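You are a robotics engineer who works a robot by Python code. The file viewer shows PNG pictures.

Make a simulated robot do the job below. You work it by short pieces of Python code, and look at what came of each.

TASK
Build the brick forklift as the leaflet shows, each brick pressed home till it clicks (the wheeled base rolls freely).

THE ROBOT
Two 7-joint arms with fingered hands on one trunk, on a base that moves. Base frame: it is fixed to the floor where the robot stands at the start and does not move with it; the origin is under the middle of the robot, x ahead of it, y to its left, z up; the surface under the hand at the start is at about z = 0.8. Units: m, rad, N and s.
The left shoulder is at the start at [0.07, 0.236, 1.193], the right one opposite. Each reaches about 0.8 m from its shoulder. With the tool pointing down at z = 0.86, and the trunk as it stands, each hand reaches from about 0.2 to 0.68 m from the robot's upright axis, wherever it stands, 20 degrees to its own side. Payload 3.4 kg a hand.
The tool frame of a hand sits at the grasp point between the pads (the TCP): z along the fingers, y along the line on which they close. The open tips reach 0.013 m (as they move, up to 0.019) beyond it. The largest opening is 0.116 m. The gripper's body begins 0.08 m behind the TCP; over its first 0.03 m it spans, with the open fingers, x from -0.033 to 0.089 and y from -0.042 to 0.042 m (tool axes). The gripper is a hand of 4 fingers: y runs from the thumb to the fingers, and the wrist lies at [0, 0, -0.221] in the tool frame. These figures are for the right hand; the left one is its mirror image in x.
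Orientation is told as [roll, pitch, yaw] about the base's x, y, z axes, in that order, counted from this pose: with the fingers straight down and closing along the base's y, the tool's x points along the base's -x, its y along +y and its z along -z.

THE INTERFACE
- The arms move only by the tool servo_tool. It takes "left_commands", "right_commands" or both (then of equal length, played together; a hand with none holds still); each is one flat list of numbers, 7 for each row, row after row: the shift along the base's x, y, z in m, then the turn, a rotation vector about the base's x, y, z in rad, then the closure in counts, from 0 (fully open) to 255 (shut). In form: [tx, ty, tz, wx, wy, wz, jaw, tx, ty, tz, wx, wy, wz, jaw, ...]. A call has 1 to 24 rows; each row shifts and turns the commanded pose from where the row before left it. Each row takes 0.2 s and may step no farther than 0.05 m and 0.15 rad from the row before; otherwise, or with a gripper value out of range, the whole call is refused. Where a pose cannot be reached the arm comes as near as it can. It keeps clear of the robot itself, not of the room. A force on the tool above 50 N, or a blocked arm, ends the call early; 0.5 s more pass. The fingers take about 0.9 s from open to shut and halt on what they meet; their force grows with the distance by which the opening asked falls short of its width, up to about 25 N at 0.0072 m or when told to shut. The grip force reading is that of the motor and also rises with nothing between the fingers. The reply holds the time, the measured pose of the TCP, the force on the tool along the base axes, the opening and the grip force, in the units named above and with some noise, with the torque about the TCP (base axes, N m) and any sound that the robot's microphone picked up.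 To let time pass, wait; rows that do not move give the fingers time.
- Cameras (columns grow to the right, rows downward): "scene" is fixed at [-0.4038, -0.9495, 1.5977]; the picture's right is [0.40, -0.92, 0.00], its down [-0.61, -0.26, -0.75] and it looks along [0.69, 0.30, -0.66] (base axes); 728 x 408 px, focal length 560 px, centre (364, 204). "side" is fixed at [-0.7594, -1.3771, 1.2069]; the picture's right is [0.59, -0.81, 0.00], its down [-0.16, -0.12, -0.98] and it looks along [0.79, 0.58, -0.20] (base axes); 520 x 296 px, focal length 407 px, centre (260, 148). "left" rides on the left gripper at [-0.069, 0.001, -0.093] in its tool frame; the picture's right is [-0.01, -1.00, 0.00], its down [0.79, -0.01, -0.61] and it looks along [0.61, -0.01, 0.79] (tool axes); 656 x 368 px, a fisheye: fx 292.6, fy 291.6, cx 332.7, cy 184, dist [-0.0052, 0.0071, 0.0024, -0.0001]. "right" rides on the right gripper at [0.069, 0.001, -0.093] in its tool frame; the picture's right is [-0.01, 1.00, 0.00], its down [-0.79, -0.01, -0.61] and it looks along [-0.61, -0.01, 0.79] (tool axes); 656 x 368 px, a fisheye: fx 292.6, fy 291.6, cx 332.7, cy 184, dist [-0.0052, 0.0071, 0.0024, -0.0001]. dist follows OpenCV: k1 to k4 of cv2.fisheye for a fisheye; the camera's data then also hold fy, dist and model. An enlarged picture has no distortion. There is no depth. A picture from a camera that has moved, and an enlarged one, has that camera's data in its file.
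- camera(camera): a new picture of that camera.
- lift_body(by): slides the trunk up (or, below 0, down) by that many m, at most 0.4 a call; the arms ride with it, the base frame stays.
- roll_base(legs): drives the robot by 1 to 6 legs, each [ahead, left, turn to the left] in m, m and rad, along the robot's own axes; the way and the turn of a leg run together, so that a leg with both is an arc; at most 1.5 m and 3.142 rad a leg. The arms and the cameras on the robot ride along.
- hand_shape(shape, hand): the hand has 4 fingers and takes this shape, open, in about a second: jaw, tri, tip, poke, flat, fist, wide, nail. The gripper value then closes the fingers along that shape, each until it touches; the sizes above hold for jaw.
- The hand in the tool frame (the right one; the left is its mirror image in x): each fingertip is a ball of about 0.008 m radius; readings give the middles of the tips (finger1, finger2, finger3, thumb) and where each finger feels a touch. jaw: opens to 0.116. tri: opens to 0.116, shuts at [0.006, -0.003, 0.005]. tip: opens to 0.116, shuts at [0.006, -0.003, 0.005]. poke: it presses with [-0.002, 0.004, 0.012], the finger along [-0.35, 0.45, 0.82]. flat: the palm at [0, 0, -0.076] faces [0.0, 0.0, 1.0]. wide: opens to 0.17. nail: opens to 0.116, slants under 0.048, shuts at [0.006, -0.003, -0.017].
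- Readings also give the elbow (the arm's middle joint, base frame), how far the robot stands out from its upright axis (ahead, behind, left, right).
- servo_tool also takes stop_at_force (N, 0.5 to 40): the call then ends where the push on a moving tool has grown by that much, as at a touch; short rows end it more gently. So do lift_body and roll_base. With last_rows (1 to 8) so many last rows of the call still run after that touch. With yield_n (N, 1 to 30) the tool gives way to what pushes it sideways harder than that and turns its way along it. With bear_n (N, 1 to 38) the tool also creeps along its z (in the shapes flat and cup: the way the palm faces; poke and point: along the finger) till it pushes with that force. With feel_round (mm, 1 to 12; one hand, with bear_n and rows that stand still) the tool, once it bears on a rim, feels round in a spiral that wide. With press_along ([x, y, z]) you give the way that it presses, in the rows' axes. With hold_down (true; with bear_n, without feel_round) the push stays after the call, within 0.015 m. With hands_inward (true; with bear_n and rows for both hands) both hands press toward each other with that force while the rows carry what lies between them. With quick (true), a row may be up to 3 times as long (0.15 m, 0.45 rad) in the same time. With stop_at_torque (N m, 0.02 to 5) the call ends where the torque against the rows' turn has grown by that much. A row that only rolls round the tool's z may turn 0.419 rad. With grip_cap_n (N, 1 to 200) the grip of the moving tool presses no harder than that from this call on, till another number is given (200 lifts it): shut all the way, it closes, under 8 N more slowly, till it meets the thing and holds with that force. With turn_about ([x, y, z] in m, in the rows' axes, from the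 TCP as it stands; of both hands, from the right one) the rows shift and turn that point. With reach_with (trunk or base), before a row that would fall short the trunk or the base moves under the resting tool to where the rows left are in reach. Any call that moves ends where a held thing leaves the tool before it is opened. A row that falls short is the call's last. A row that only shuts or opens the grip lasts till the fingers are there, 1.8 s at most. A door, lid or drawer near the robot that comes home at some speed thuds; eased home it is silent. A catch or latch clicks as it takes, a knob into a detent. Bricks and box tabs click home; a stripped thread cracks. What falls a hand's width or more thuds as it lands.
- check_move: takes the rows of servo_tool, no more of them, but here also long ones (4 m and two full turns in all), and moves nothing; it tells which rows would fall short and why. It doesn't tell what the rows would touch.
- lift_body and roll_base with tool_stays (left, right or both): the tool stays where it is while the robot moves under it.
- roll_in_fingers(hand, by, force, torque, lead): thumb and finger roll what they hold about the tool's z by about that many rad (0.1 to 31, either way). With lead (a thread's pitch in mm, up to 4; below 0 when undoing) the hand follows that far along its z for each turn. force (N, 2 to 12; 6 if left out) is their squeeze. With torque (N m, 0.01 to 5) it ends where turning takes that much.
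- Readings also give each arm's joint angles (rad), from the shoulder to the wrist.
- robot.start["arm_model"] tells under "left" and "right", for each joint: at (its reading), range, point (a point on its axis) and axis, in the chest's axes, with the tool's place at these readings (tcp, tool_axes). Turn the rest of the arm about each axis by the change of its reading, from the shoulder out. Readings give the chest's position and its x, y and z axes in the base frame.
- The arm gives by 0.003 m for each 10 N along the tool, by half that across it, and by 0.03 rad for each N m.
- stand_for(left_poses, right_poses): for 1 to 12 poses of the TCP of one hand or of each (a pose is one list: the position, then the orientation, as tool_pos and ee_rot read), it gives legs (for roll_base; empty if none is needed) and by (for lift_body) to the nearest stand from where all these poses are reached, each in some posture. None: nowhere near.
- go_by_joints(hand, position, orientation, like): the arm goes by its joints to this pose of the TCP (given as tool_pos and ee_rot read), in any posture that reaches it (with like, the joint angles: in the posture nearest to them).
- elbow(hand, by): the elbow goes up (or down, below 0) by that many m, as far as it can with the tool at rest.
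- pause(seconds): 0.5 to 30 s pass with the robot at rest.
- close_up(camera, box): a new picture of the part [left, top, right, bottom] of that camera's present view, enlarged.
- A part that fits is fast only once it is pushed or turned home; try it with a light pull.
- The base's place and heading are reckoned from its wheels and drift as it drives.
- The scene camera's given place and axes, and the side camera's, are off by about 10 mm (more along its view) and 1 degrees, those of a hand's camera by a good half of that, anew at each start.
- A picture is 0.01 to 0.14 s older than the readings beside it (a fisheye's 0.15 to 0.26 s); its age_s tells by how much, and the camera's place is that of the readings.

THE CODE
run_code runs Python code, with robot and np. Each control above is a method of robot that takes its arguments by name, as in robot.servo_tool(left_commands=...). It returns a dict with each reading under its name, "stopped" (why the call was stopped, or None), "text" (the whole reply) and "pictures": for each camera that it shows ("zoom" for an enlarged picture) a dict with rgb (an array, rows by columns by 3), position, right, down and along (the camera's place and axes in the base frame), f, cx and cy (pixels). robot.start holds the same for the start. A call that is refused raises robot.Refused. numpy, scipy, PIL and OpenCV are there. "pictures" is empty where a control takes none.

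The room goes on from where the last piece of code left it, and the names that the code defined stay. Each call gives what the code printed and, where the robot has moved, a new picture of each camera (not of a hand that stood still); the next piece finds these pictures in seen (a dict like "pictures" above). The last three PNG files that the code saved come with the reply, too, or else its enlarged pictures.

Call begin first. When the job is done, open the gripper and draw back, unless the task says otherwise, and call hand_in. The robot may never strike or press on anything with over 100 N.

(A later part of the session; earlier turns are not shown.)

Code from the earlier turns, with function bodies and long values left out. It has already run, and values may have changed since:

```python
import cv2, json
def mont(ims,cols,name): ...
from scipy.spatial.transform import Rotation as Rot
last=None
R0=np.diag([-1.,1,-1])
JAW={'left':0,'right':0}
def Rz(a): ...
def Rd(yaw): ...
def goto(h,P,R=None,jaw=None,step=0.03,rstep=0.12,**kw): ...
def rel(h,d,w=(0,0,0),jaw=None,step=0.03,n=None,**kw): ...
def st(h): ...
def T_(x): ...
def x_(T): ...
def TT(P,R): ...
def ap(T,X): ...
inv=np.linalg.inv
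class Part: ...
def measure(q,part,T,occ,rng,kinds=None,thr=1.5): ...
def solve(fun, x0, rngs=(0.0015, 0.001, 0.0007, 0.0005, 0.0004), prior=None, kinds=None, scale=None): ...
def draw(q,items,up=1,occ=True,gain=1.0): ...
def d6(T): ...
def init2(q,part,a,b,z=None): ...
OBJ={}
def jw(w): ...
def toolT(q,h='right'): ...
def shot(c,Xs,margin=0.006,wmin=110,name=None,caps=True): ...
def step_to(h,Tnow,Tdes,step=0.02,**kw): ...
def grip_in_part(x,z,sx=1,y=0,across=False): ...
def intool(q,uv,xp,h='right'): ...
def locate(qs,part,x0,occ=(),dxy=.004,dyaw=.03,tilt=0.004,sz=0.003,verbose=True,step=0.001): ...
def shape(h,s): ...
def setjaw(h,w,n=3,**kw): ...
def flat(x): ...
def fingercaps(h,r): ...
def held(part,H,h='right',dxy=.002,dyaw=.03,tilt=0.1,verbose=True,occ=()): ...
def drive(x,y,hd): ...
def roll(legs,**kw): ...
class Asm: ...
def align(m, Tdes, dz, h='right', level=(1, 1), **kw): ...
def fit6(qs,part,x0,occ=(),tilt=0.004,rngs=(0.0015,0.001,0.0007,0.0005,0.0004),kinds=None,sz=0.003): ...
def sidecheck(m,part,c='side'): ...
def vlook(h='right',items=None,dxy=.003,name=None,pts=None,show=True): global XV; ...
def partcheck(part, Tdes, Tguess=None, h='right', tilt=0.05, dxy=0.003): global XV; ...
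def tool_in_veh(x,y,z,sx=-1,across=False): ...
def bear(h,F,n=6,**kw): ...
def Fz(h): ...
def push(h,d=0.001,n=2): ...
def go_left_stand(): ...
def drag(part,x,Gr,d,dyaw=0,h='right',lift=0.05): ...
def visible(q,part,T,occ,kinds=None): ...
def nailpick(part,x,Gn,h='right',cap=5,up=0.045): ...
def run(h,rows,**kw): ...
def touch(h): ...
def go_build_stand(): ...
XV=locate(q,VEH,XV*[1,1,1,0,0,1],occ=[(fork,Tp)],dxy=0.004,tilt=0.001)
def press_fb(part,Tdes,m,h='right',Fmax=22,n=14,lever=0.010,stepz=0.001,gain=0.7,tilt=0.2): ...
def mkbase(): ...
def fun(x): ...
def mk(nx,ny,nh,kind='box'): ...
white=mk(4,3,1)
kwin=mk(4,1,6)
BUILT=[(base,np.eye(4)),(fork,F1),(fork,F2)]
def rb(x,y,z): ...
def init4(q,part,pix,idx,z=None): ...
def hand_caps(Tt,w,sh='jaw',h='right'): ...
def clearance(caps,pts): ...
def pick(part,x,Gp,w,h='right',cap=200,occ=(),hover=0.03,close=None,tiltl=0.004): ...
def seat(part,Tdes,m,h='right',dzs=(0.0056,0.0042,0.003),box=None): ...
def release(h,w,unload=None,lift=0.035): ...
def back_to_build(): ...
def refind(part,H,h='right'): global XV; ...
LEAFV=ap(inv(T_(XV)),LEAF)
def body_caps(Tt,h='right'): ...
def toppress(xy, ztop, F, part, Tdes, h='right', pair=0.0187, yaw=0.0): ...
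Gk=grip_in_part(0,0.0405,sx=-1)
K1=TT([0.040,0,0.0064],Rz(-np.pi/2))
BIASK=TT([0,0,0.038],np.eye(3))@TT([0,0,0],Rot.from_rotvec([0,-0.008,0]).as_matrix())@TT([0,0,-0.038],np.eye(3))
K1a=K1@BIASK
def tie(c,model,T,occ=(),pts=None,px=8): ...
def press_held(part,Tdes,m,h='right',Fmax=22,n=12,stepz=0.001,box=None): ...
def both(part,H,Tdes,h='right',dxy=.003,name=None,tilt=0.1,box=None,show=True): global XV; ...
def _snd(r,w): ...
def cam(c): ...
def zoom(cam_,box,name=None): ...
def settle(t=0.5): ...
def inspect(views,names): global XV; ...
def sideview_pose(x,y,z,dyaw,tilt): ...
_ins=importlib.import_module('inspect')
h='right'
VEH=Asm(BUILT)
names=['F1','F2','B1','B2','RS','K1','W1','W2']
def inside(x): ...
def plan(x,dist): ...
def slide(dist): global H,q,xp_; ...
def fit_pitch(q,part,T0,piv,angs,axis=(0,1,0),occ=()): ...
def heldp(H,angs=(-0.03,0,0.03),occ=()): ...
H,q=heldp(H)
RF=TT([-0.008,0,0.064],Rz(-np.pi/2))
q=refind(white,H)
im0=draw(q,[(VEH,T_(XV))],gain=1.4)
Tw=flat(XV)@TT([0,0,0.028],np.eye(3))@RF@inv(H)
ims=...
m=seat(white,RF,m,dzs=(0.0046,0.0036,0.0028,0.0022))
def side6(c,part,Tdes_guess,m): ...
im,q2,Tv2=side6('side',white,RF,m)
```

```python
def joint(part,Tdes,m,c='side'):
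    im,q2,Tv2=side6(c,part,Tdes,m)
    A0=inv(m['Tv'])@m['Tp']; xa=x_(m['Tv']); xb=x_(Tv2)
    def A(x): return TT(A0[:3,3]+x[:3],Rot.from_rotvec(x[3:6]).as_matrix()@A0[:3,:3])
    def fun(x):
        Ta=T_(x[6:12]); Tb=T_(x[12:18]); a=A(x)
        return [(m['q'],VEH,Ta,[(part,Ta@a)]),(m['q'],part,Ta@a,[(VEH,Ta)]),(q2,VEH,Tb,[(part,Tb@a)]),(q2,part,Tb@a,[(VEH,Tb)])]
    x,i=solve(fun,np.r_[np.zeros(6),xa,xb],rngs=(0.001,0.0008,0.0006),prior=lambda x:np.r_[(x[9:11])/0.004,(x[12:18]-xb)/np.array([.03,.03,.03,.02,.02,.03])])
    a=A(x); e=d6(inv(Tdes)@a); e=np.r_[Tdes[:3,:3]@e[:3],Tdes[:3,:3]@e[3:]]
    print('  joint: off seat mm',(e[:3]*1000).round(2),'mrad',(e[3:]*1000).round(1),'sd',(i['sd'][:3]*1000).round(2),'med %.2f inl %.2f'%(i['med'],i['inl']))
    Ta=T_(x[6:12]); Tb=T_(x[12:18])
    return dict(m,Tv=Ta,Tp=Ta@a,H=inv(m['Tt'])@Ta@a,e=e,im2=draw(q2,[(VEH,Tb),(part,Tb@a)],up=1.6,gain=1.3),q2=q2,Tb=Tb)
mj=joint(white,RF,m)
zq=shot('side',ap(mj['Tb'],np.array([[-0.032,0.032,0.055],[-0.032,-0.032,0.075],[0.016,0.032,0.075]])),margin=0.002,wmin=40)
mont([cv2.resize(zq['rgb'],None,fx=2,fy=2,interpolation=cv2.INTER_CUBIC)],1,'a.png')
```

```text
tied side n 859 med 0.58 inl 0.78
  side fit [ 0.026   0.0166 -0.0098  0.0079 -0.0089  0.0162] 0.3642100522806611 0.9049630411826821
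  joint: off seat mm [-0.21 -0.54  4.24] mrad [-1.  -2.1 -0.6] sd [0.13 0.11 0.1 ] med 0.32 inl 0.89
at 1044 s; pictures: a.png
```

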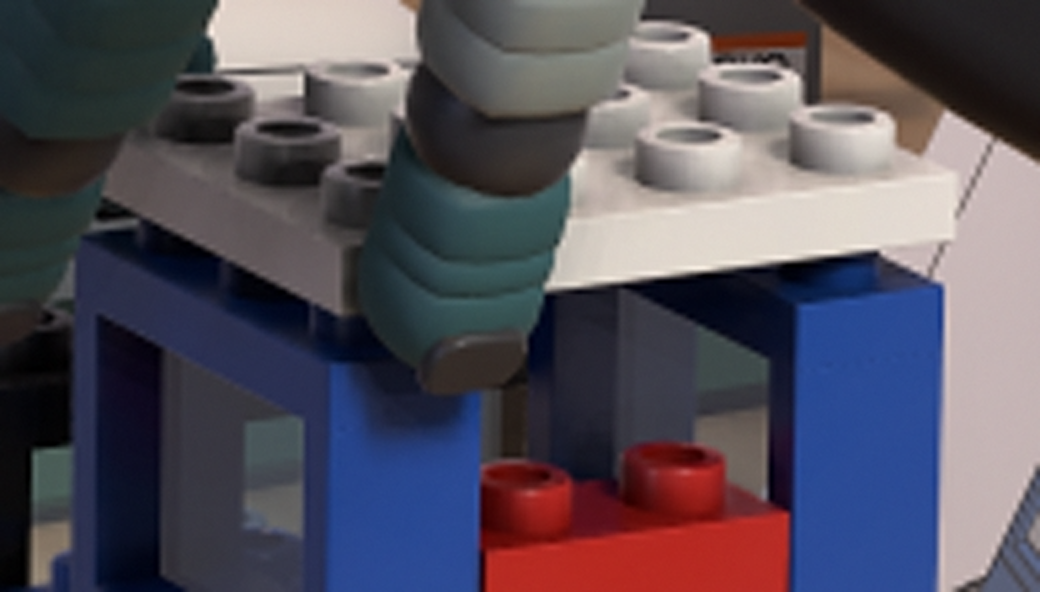

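```python
def sidez(Tb,pts,name=None,c='side'):
    zq=shot(c,ap(Tb,np.array(pts)),margin=0.002,wmin=40); return cv2.resize(zq['rgb'],None,fx=1.6,fy=1.6,interpolation=cv2.INTER_CUBIC)
RP=[[-0.032,0.032,0.055],[-0.032,-0.032,0.075],[0.016,0.032,0.075]]
Rv=mj['Tv'][:3,:3]
rel(h,[0,0,0.0016],n=3); rel(h,Rv@[0.0002,0.0009,0],n=3); settle(0.8)
m=both(white,m['H'],RF,show=False); print(Fz(h)); i1=sidez(mj['Tb'],RP)
rel(h,[0,0,-0.0016],n=4); settle(0.8)
m=both(white,m['H'],RF,show=False); print(Fz(h)); i2=sidez(mj['Tb'],RP)
mont([i1,i2],2,'a.png')
```

```text
part off its seat (vehicle axes) mm [-0.24  0.49  4.22] mrad [-1.6  1.7 -2.3]
0.18
  part off its seat (vehicle axes) mm [-0.1   0.55  4.1 ] mrad [-5.5  2.9 -4.8]
0.34
at 1053 s; pictures: scene, side, a.png
```

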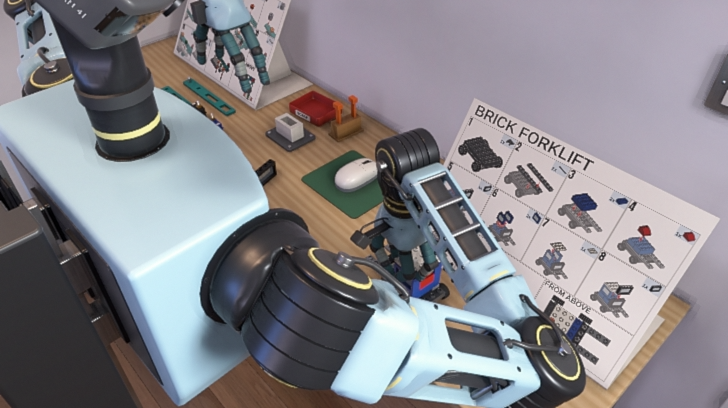

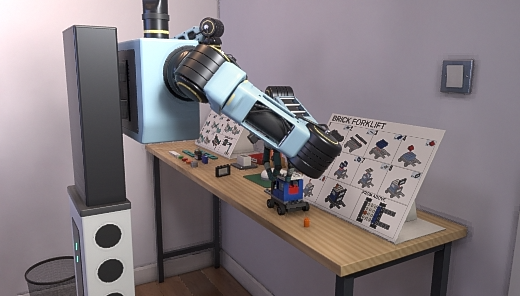

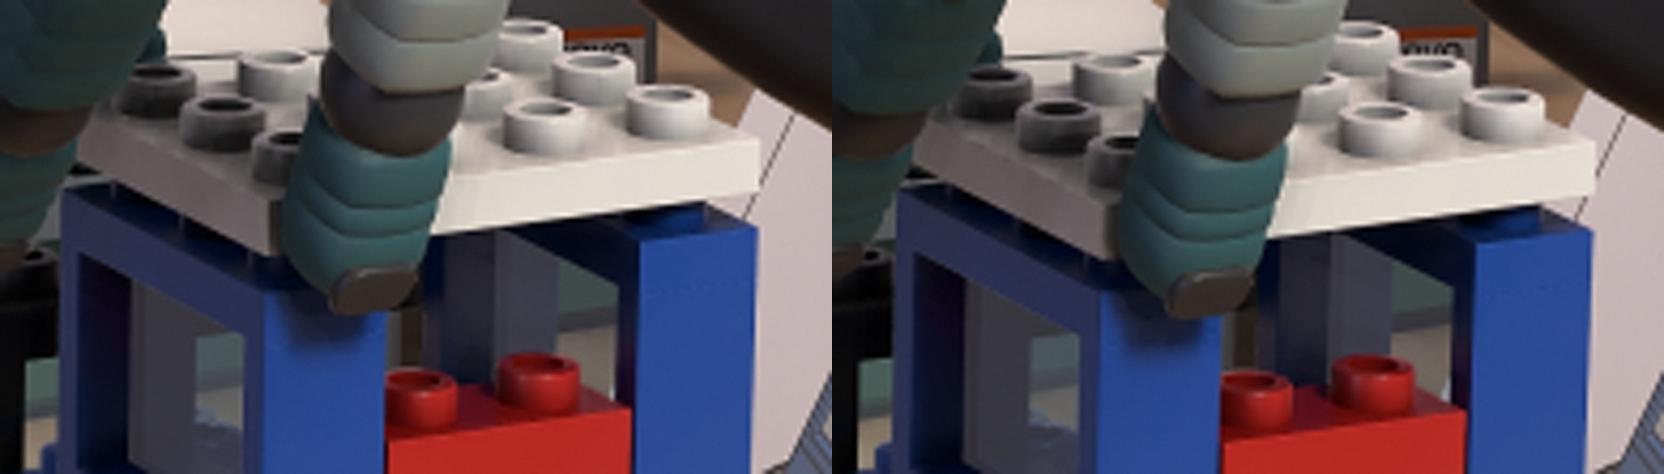

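```python
for k in range(4):
    run(h,[[0,0,-0.0004,0,0,0,JAW[h]]]*2+[[0,0,0,0,0,0,JAW[h]]]*4); print(' F',np.round(last[h+'_mean force'],1),end='')
    m=both(white,m['H'],RF,show=False)
    if Fz(h)>3.5: break
touch(h); print(x_(inv(m['H'])))
mont([m['im'],sidez(mj['Tb'],RP)],2,'a.png')
```

```text
F [ 1.4 -0.7  3.4]  part off its seat (vehicle axes) mm [-0.01  0.27  3.54] mrad [-10.5   0.5  -4.5]
 F [ 0.6 -0.2  3.9]  part off its seat (vehicle axes) mm [-0.05  0.33  3.6 ] mrad [-12.2   0.9  -4.3]
  touch [None, [-0.0194, 0.0242, 0.0049], [-0.0185, -0.0247, 0.0057], None]
[-0.0423  0.0006  0.0069 -3.1394 -0.0179 -3.1404]
at 1061 s; pictures: scene, side, a.png
```

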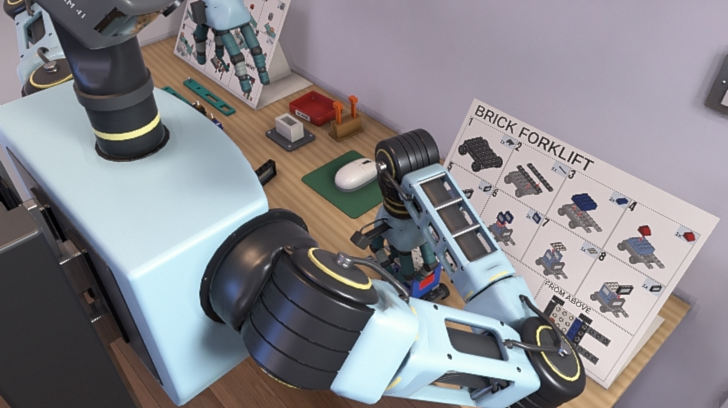

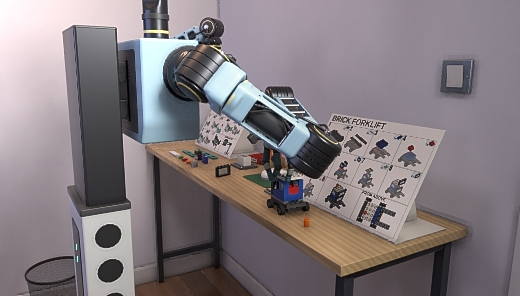

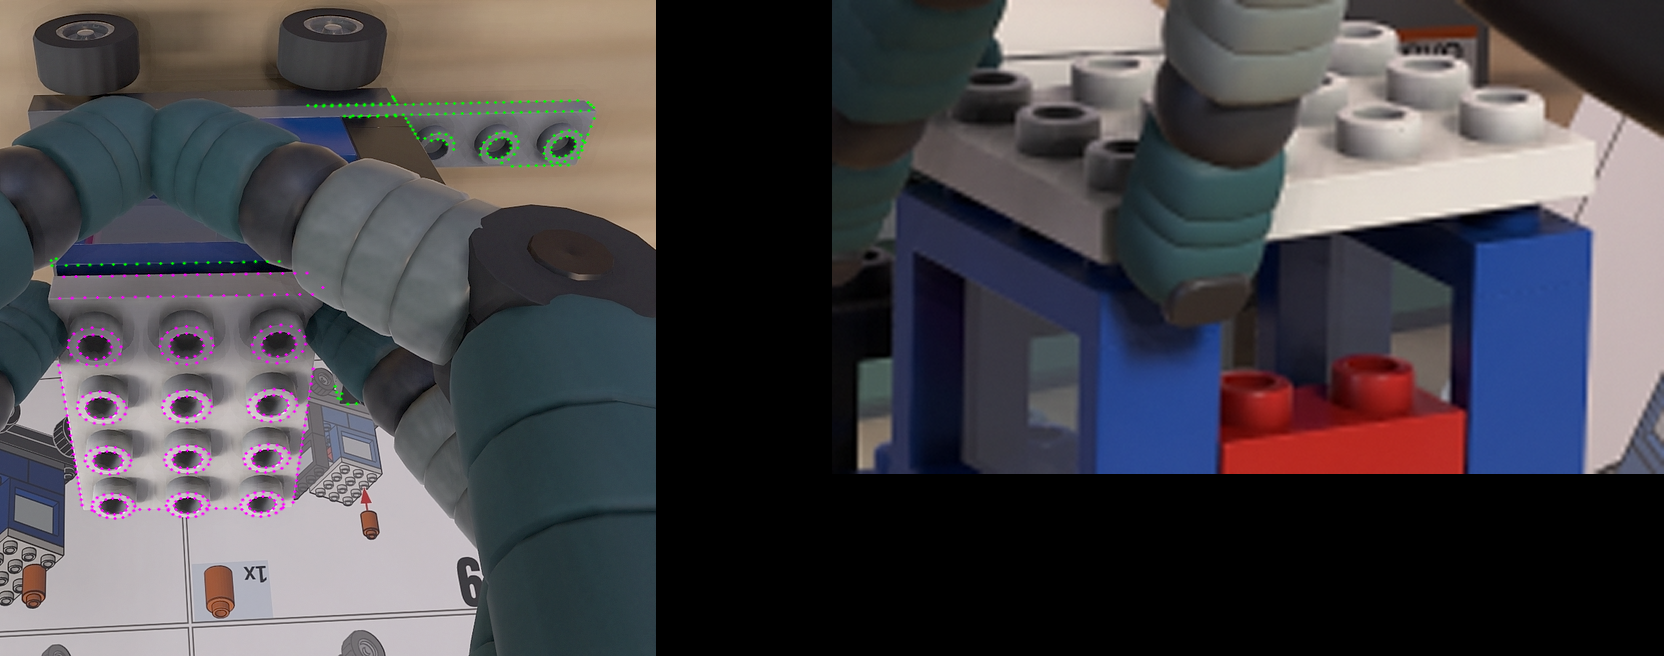

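```python
rel(h,[0,0,0.0006],n=3); settle(); print(Fz(h))
run(h,[[0,0,0,0,0,0,jw(v)] for v in (0.022,0.026,0.030,0.034,0.038,0.042,0.046,0.050,0.054,0.058,0.062,0.066,0.066,0.066)]); settle(); touch(h); print(Fz(h))
m=partcheck(white,RF,inv(m['Tv'])@m['Tp'])
i1=sidez(mj['Tb'],RP)
rel(h,[0,0,0.012],n=4,stop_at_force=3); rel(h,[0,0,0.025]); settle()
m=partcheck(white,RF,inv(m['Tv'])@m['Tp'])
mont([m['im'],sidez(mj['Tb'],RP)],2,'a.png')
```

```text
3.2
  touch None
0.02
  off its seat mm [-0.11  0.24  3.6 ] mrad [-15.6   1.9  -2.9] | n 637 453 inl 0.93 0.93
  off its seat mm [-0.08  0.24  3.73] mrad [-12.3   3.   -3. ] | n 854 457 inl 0.91 0.97
at 1072 s; pictures: scene, right, side, a.png
```

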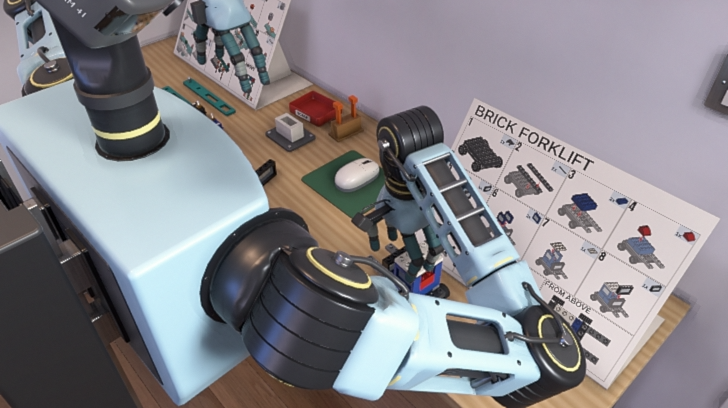

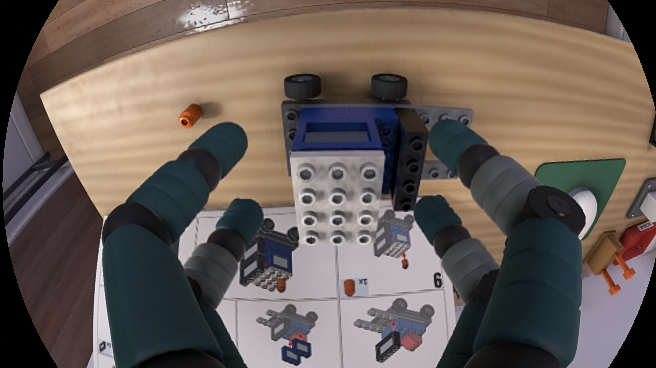

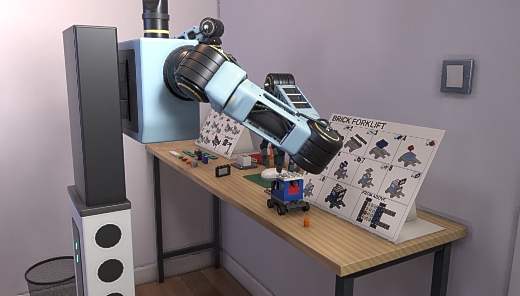

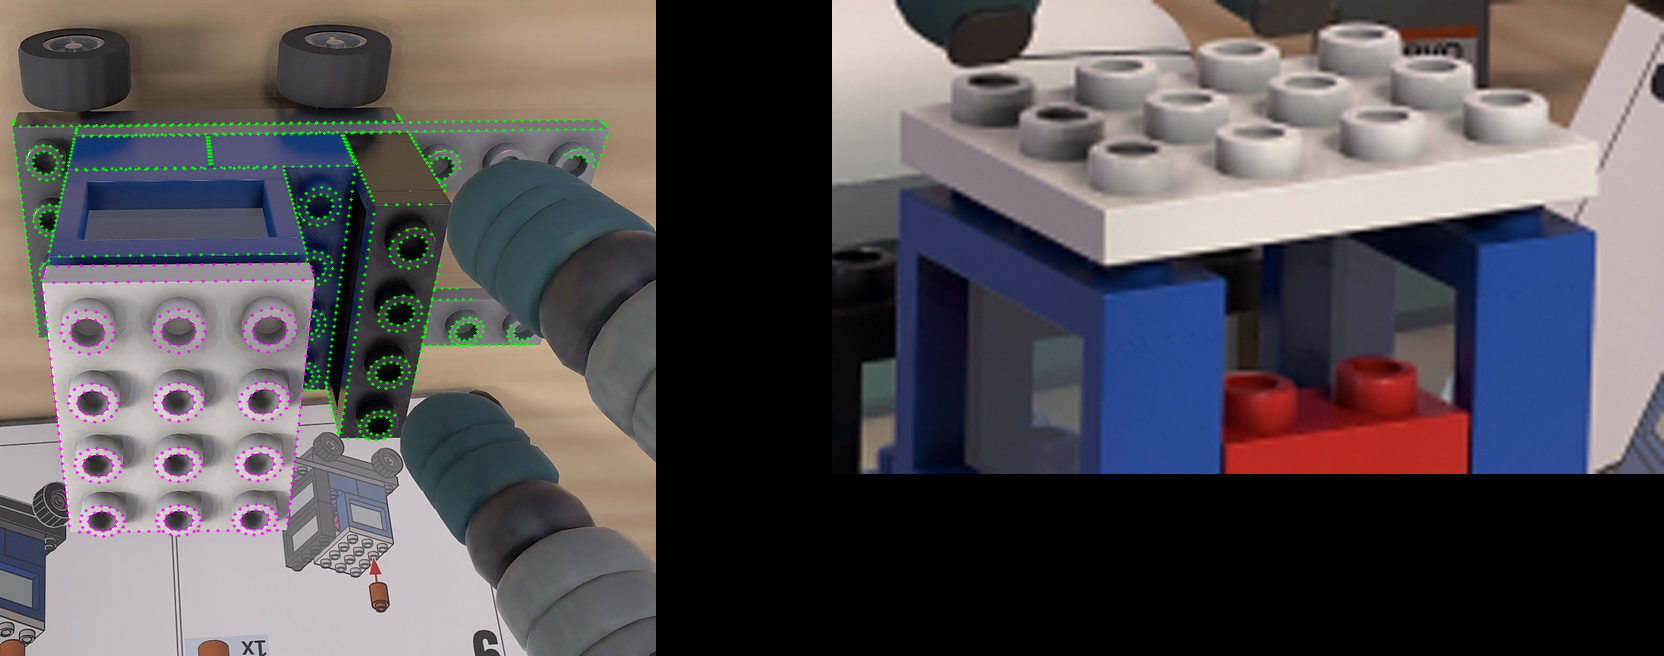

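```python
Gt=lambda z,y=0.0: TT([-0.008,y,z],Rz(-np.pi/2)@R0)
Td=m['Tv']@Gt(0.0781+0.013+0.022)
step_to(h,m['Tt'],Td,step=0.012); run(h,[[0,0,0,0,0,0,255]]*5,grip_cap_n=200); settle()
m=partcheck(white,RF,inv(m['Tv'])@m['Tp'])
step_to(h,m['Tt'],m['Tv']@Gt(0.0781+0.013+0.003),step=0.005,stop_at_force=3); settle()
m=partcheck(white,RF,inv(m['Tv'])@m['Tp']); print('tool',x_(inv(m['Tv'])@m['Tt']))
rel(h,[0,0,-0.008],n=16,stop_at_force=2.5); settle(); st(h); touch(h)
m=partcheck(white,RF,inv(m['Tv'])@m['Tp']); print('tool',x_(inv(m['Tv'])@m['Tt']))
mont([m['im'],sidez(mj['Tb'],RP)],2,'a.png')
```

```text
move mm [ 35.3867 -21.4834   3.8068] mrad [ -0.8159 -10.8573  -6.119 ]
  off its seat mm [-0.1   0.1   3.81] mrad [-9.9  0.6 -2.5] | n 752 241 inl 0.93 0.96
  move mm [  1.7109  -0.9621 -20.2785] mrad [1.359  0.6634 3.1407]
  off its seat mm [-0.12  0.08  3.73] mrad [-11.    1.9  -2.6] | n 722 200 inl 0.91 0.93
tool [-0.0078  0.0001  0.0939 -3.1411  0.0011  1.5679]
  STOPPED stopped in row 13 (right hand): the force on the tool changed by as much as was asked; the commanded pose now 
right P [ 0.1692 -0.7998  0.9215] rpy [-0.002 -0.002 -0.538] F [0.04, 0.31, 2.01] M [-0.01, -0.01, 0.03] w 0.0001 gf 24.0
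  touch None
  off its seat mm [-0.11  0.08  3.62] mrad [-8.5  1.1 -2.5] | n 713 193 inl 0.92 0.91
tool [-0.0076 -0.0002  0.0892 -3.1414  0.      1.5681]
at 1082 s; pictures: scene, right, side, a.png
```

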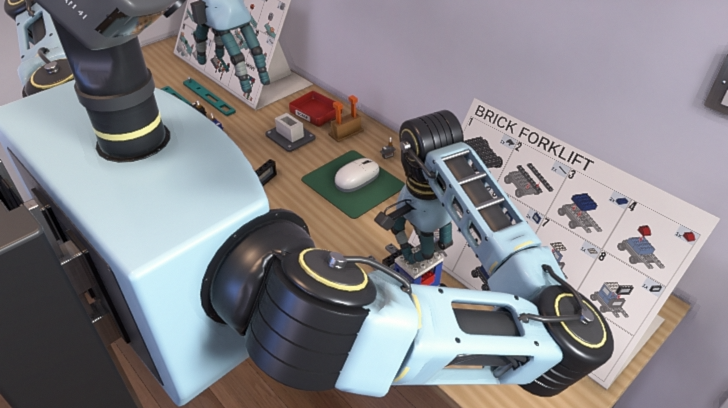

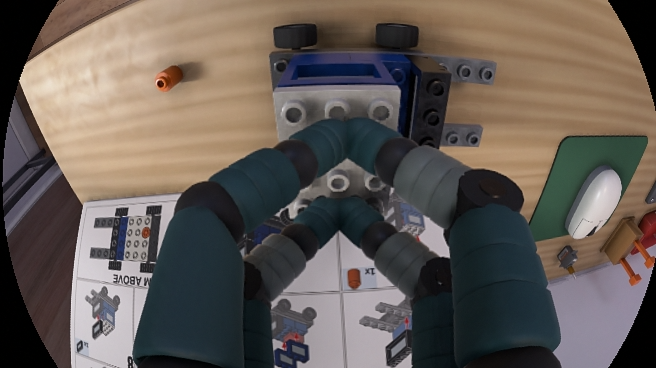

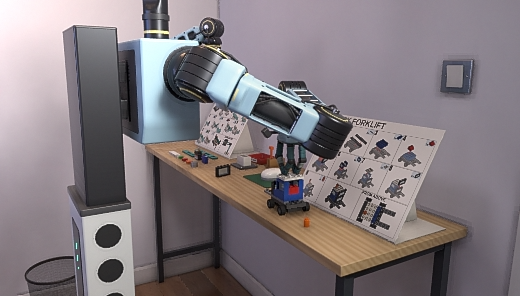

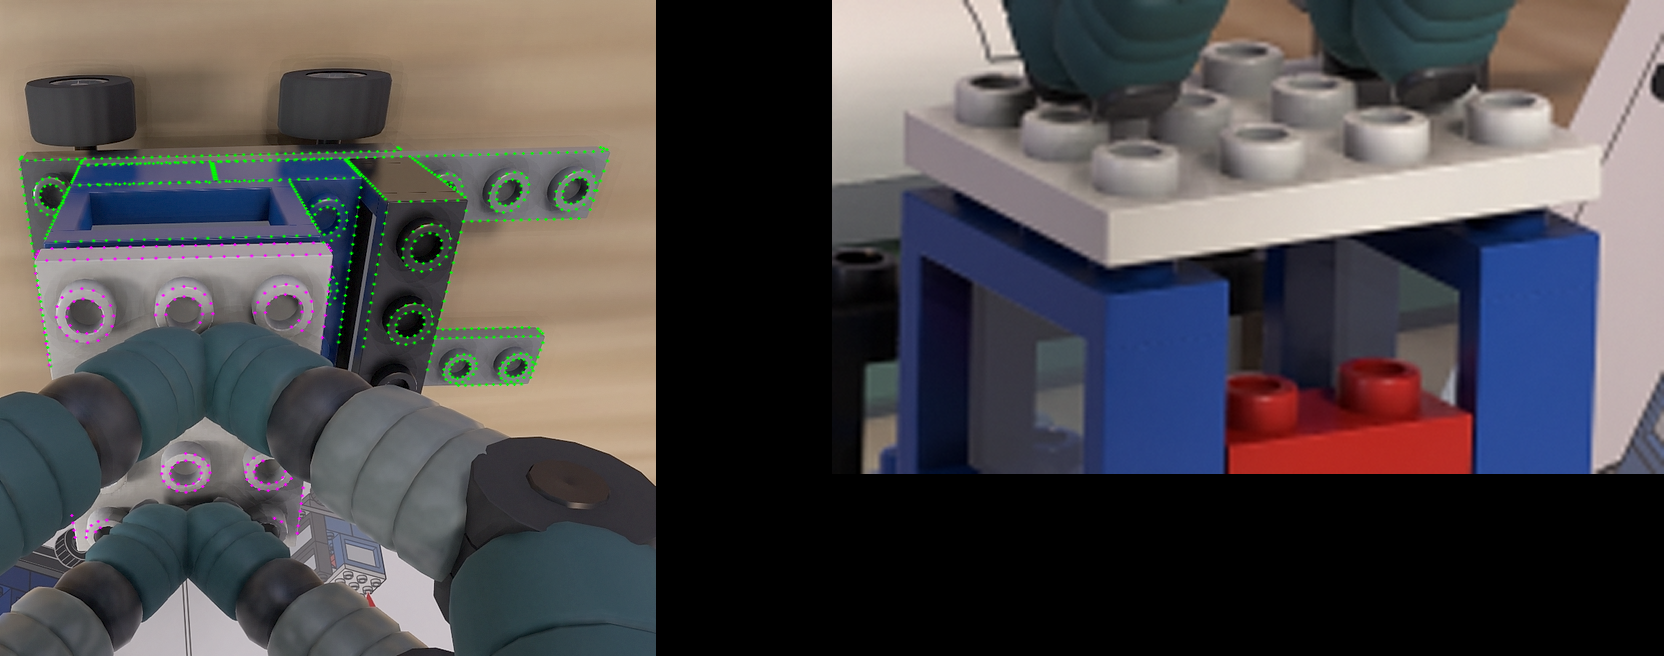

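```python
def press_top(part,Tdes,m,Fmax,n=14,stepz=0.001,tiltmax=0.06):
    c=False
    for k in range(n):
        r=run(h,[[0,0,-stepz/2,0,0,0,JAW[h]]]*2+[[0,0,0,0,0,0,JAW[h]]]*4); c='click' in r['text'].lower()
        print(' F',np.round(last[h+'_mean force'],1),end='')
        m=partcheck(part,Tdes,inv(m['Tv'])@m['Tp'],h=h,tilt=0.1)
        if c or Fz(h)>Fmax or np.abs(m['e'][3:5]).max()>tiltmax or np.abs(m['e'][:2]).max()>0.0012: break
    print('tool',x_(inv(m['Tv'])@m['Tt']),'veh',XV)
    return m,c
m,c=press_top(white,RF,m,19); print(c)
mont([m['im'],sidez(mj['Tb'],RP)],2,'a.png')
```

```text
F [-0.2  0.3  1.2]  off its seat mm [-0.11  0.08  3.61] mrad [-7.3  0.4 -1.9] | n 716 188 inl 0.93 0.89
 F [-0.8  0.1  3.6]  off its seat mm [-0.11  0.07  3.6 ] mrad [-6.2  0.5 -2. ] | n 713 190 inl 0.92 0.91
 F [-0.3  0.6  5.8]  off its seat mm [-0.17  0.1   3.6 ] mrad [-3.9  2.6 -4. ] | n 695 177 inl 0.93 0.90
 F [-0.5  0.2  8.2]  off its seat mm [-0.15  0.11  3.53] mrad [-4.6 -0.3 -3.9] | n 707 176 inl 0.92 0.93
 F [-0.2  0.7 10.7]  off its seat mm [-0.17  0.12  3.46] mrad [-6.   0.2 -5.2] | n 709 188 inl 0.92 0.91
 F [-0.4  0.5 10.7]  off its seat mm [-0.15  0.08  3.41] mrad [-5.1 -2.  -4.1] | n 710 187 inl 0.92 0.91
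 F [ 0.4 -0.2 13.3]  off its seat mm [-0.15  0.15  3.31] mrad [-7.4  0.2 -5.1] | n 704 168 inl 0.91 0.92
 F [ 0.5 -0.2 15. ]  off its seat mm [-0.18  0.11  2.7 ] mrad [-17.4  -2.3  -5.4] | n 719 174 inl 0.92 0.92
 F [-1.8  1.2 15.9]  off its seat mm [-0.17  0.05  2.53] mrad [-17.9  -2.8  -4.9] | n 720 176 inl 0.92 0.91
 F [-1.   0.6 15.5]  off its seat mm [-0.16  0.08  0.94] mrad [-16.6  -2.9  -5.3] | n 725 182 inl 0.92 0.92
 F [-0.5  0.5 17.9]  off its seat mm [-0.16  0.08  0.73] mrad [-13.8   1.2  -4.9] | n 734 186 inl 0.91 0.91
 F [-0.7  0.3 18.4]  off its seat mm [-0.16  0.08  0.64] mrad [-11.4   1.2  -5. ] | n 733 184 inl 0.93 0.92
  > heard: click
 F [-1.   0.2 20.1]  off its seat mm [-0.18  0.09  0.4 ] mrad [-3.4  3.3 -5.5] | n 717 174 inl 0.94 0.91
tool [-0.008  -0.0001  0.0848  3.1407  0.0008  1.5755] veh [ 0.1729 -0.7906  0.8327 -0.     -0.0009  1.035 ]
True
at 1099 s; pictures: scene, right, side, a.png
```

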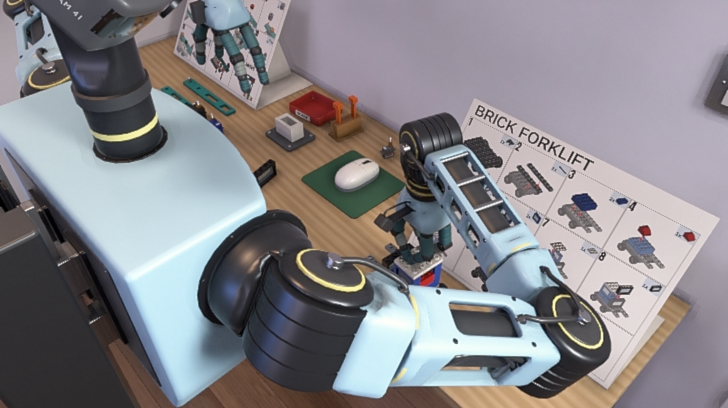

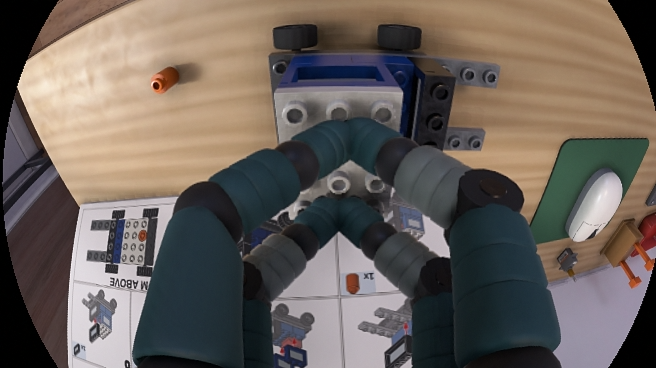

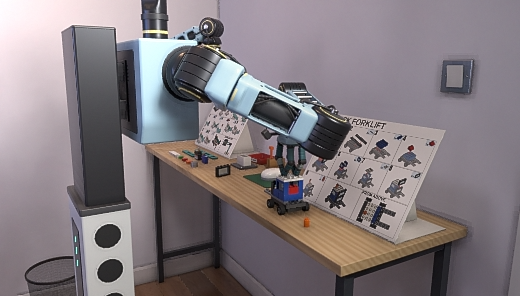

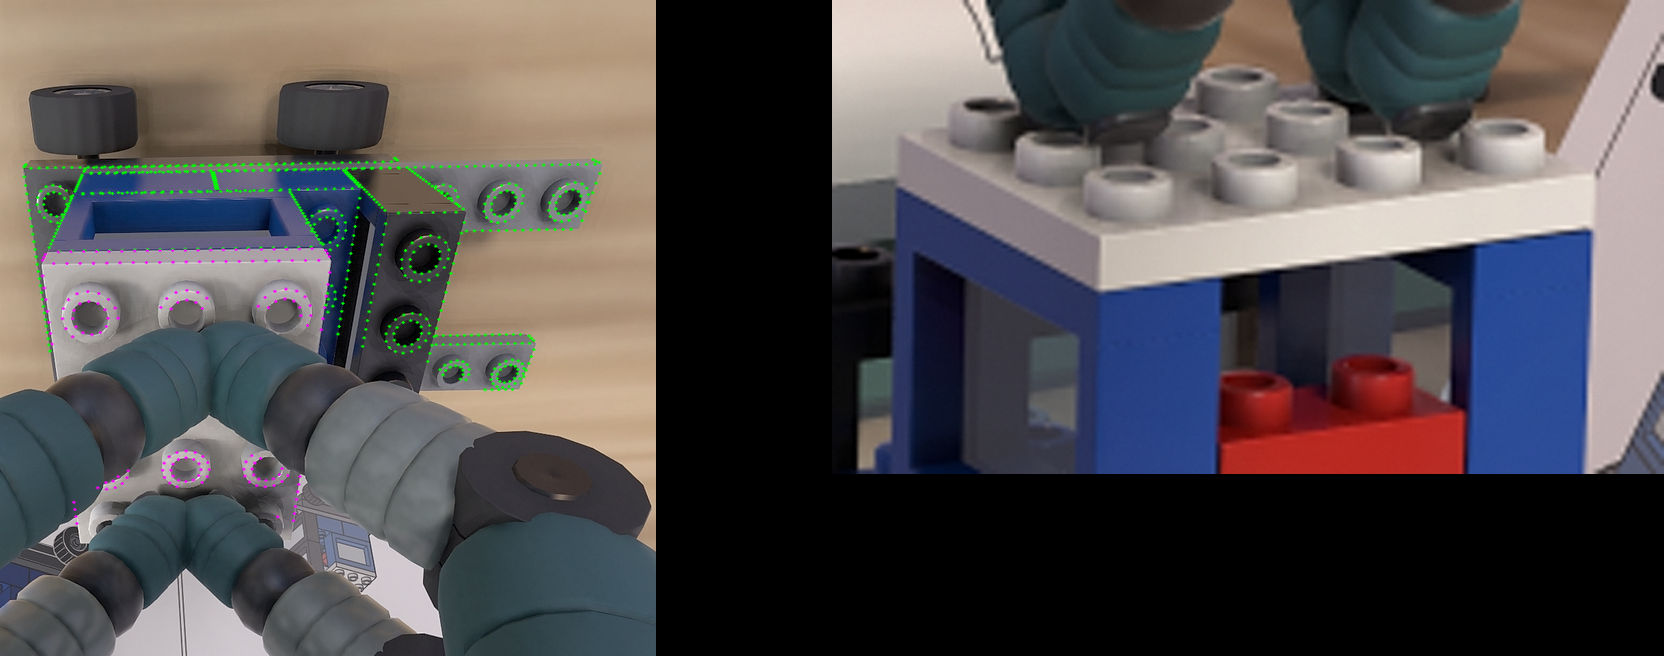

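```python
m,c=press_top(white,RF,m,24,n=3)
rel(h,[0,0,0.016],n=10); rel(h,[0,0,0.025]); setjaw(h,0.08); settle()
m=partcheck(white,RF); 
mont([m['im'],sidez(mj['Tb'],RP)],2,'a.png')
BUILT.append((white,RF)); VEH=Asm(BUILT); names.append('RF')
```

```text
F [-0.8  0.5 23.1]  off its seat mm [-0.14  0.1   0.32] mrad [-2.2 -0.3 -4.2] | n 706 173 inl 0.93 0.92
 F [-0.4  0.3 25.9]  off its seat mm [-0.13  0.1   0.3 ] mrad [-1.8  0.  -4.1] | n 707 172 inl 0.92 0.92
tool [-0.0081 -0.0001  0.0846  3.1398  0.0011  1.5779] veh [ 0.1731 -0.7903  0.8327 -0.0003 -0.0008  1.0339]
  off its seat mm [-0.07  0.1   0.39] mrad [-1.   0.1 -3. ] | n 798 468 inl 0.94 0.97
at 1107 s; pictures: scene, right, side, a.png
```

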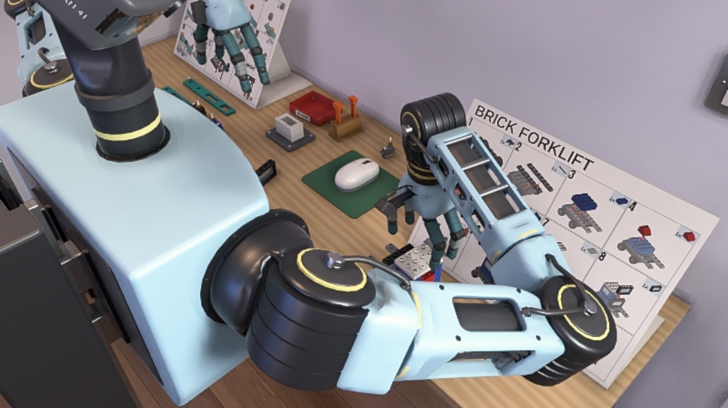

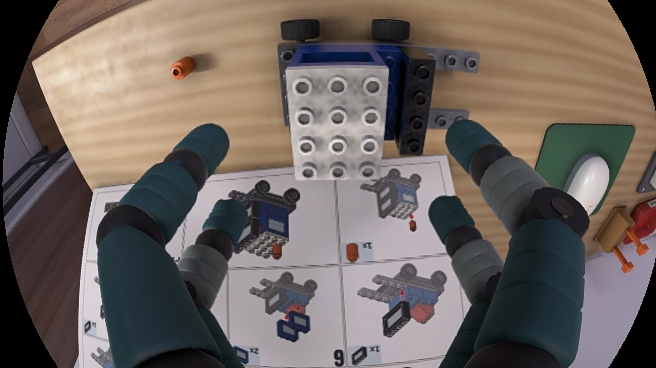

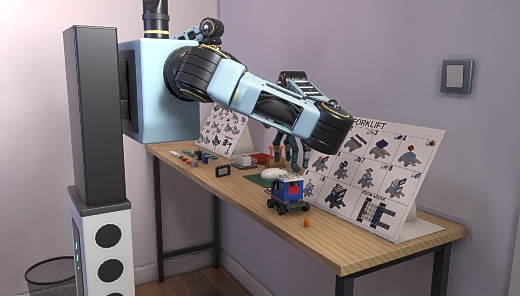

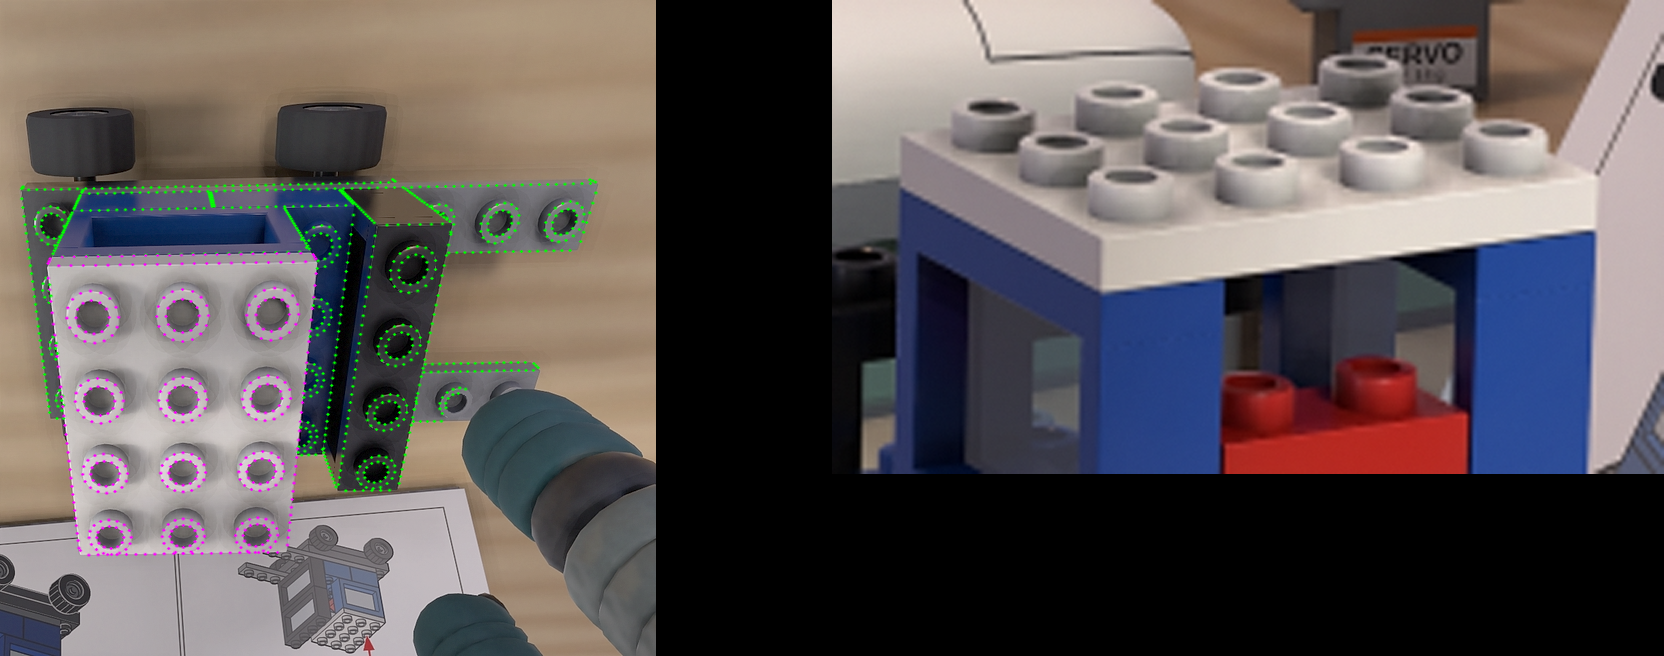

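```python
rel(h,[0,0,0.02])
hd=last['robot x, y, heading'][2]
goto(h,rb(0.40,-0.12,0.98),Rd(hd)); 
roll([[0,0.44,0]]); settle()
xk=OBJ['k1'].copy(); xk[5]-=np.pi
goto(h,[xk[0]-0.01,xk[1],0.915],Rd(xk[5]+0.3),jaw=jw(0.07)); settle(); st(h)
q=shot(h,ap(flat(xk),kwin.X),margin=0.03)
xk=locate(q,kwin,xk*[1,1,1,0,0,1],dxy=0.02,dyaw=0.09,step=0.0015)
mont([draw(q,[(kwin,T_(xk))],gain=1.6)],1,'a.png')
```

```text
robot [0.0291, -0.1448, -0.44] None 
right P [ 0.3619 -0.3769  0.914 ] rpy [0.001 0.    0.134] F [0.23, -0.08, -0.23] M [0.01, -0.02, 0.01] w 0.0691 gf 0.0
  fit [ 0.3671 -0.3899  0.7994  0.0012 -0.0188 -0.1957] n 242 med 0.25 inl 0.90
at 1115 s; pictures: scene, right, left, side, a.png
```

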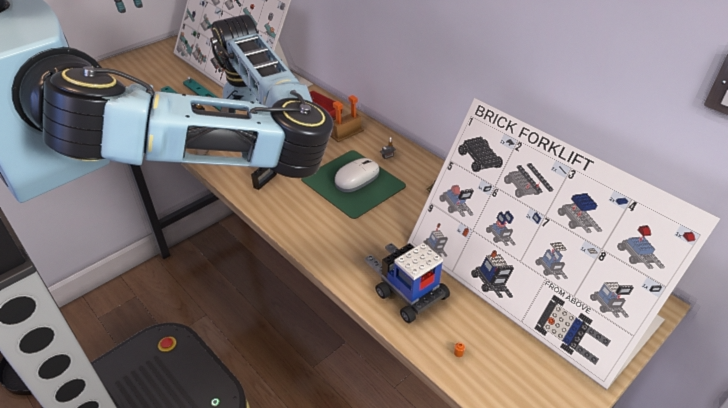

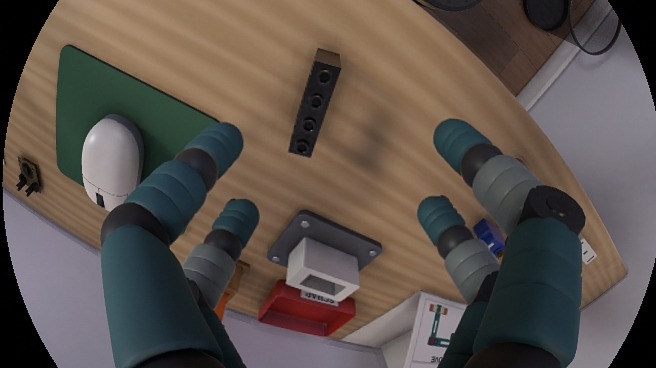

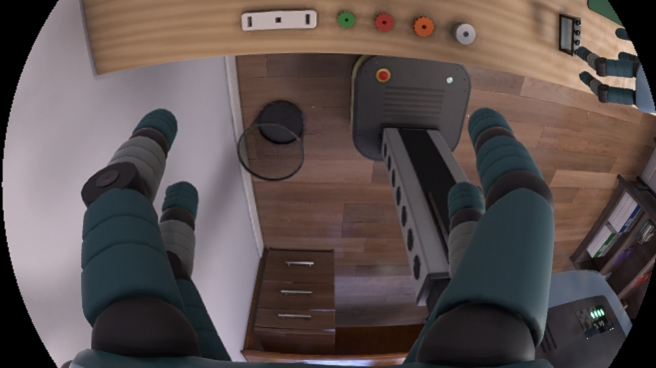

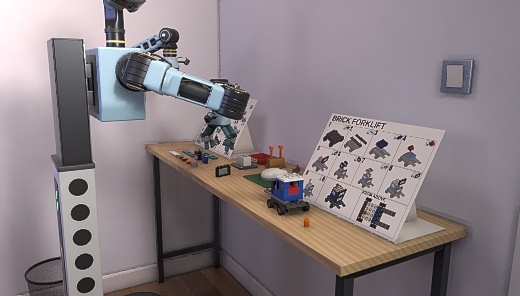

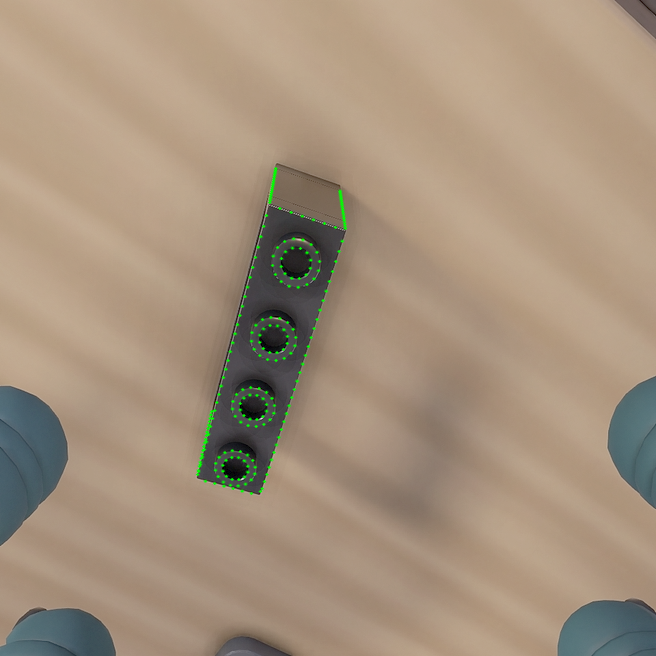

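```python
print('BIASK',BIASK if np.ndim(BIASK)==1 else x_(BIASK)); print('K1',x_(K1),'K1a',x_(K1a)); print('Gk',x_(Gk))
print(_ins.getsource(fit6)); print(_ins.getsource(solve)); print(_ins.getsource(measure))
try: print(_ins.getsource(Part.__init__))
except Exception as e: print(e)
```

```text
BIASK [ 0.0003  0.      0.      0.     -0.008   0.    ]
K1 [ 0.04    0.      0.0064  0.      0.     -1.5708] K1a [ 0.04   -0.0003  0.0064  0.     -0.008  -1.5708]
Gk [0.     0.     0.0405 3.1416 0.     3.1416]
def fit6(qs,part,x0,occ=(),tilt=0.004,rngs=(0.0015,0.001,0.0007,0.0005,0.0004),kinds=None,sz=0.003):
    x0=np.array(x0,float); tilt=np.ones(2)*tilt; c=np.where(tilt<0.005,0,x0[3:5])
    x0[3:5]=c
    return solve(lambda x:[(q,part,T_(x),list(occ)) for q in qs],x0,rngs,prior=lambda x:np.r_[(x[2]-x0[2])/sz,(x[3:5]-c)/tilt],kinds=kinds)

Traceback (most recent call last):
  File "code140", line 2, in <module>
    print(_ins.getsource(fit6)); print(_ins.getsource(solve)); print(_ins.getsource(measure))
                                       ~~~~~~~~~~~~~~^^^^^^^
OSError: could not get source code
at 1115 s; pictures: none, as the robot has not moved
```

```python
for k in np.unique(kwin.K): 
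    X=kwin.X[kwin.K==k]; print(k,len(X),X.min(0),X.max(0))
for kinds in (None,[3],[0,3],[1,3],[2,3]):
    try:
        x,i=fit6([q],kwin,xk,kinds=kinds,tilt=0.004); print(kinds,x,i['n'],round(i['med'],2),round(i['inl'],2))
    except Exception as e: print(kinds,e)
H=pick(kwin,xk,Gk,0.028,cap=22)
```

```text
0 144 [-0.0318 -0.0078  0.002 ] [0.0318 0.0078 0.0384]
1 64 [-0.0286 -0.0046  0.0425] [0.0286 0.0046 0.0425]
2 48 [-0.027  -0.0029  0.0425] [0.027  0.0029 0.0425]
3 72 [-0.0318 -0.0078  0.0006] [0.0318 0.0078 0.0006]
None [ 0.3672 -0.3899  0.7994  0.0012 -0.0188 -0.1957] 242 0.24 0.9
[3] [ 0.3671 -0.3899  0.7994  0.      0.     -0.1957] 3 0.0 1.0
[0, 3] [ 0.3669 -0.3899  0.7991 -0.0011 -0.0084 -0.1952] 130 0.19 0.96
[1, 3] [ 0.3656 -0.3898  0.8013 -0.0001  0.0003 -0.197 ] 67 0.23 0.9
[2, 3] [ 0.3655 -0.3898  0.8012  0.     -0.0004 -0.1945] 51 0.15 1.0
  fit [ 0.367  -0.3898  0.8001 -0.0023 -0.0126 -0.1934] n 232 med 0.25 inl 0.91
  move mm [  0.0571  -1.0039 -26.062 ] mrad [-2.5116 -4.1326 -4.3455]
  fit [ 0.366  -0.3893  0.8013 -0.0023 -0.0102 -0.1948] n 230 med 0.28 inl 0.88
  move mm [ 0.0603 -0.2453 -3.7938] mrad [3.8504 2.3235 4.6634]
  fit [ 0.3667 -0.3902  0.8002 -0.0027 -0.0108 -0.1946] n 230 med 0.27 inl 0.87
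  tool in part [ 0.0007  0.0001  0.0403  3.1354 -0.0126 -3.1371]
right P [ 0.3668 -0.391   0.8418] rpy [ 0.003  0.004 -0.193] F [0.13, 0.07, -0.09] M [-0.03, -0.01, 0.03] w 0.0136 gf 22.0
  touch [[0.0194, 0.0079, 0.0036], [-0.0194, 0.0075, 0.0036], [-0.0191, -0.0072, 0.004], [0.0175, -0.0072, 0.0027]]
  fit [ 0.3663 -0.3903  0.8011 -0.0124 -0.0012 -0.1951] n 188 med 0.29 inl 0.87
  tool in part [ 0.0007 -0.0001  0.0394  3.1258 -0.0029 -3.1367]
at 1124 s; pictures: scene, right, side, a.png
```

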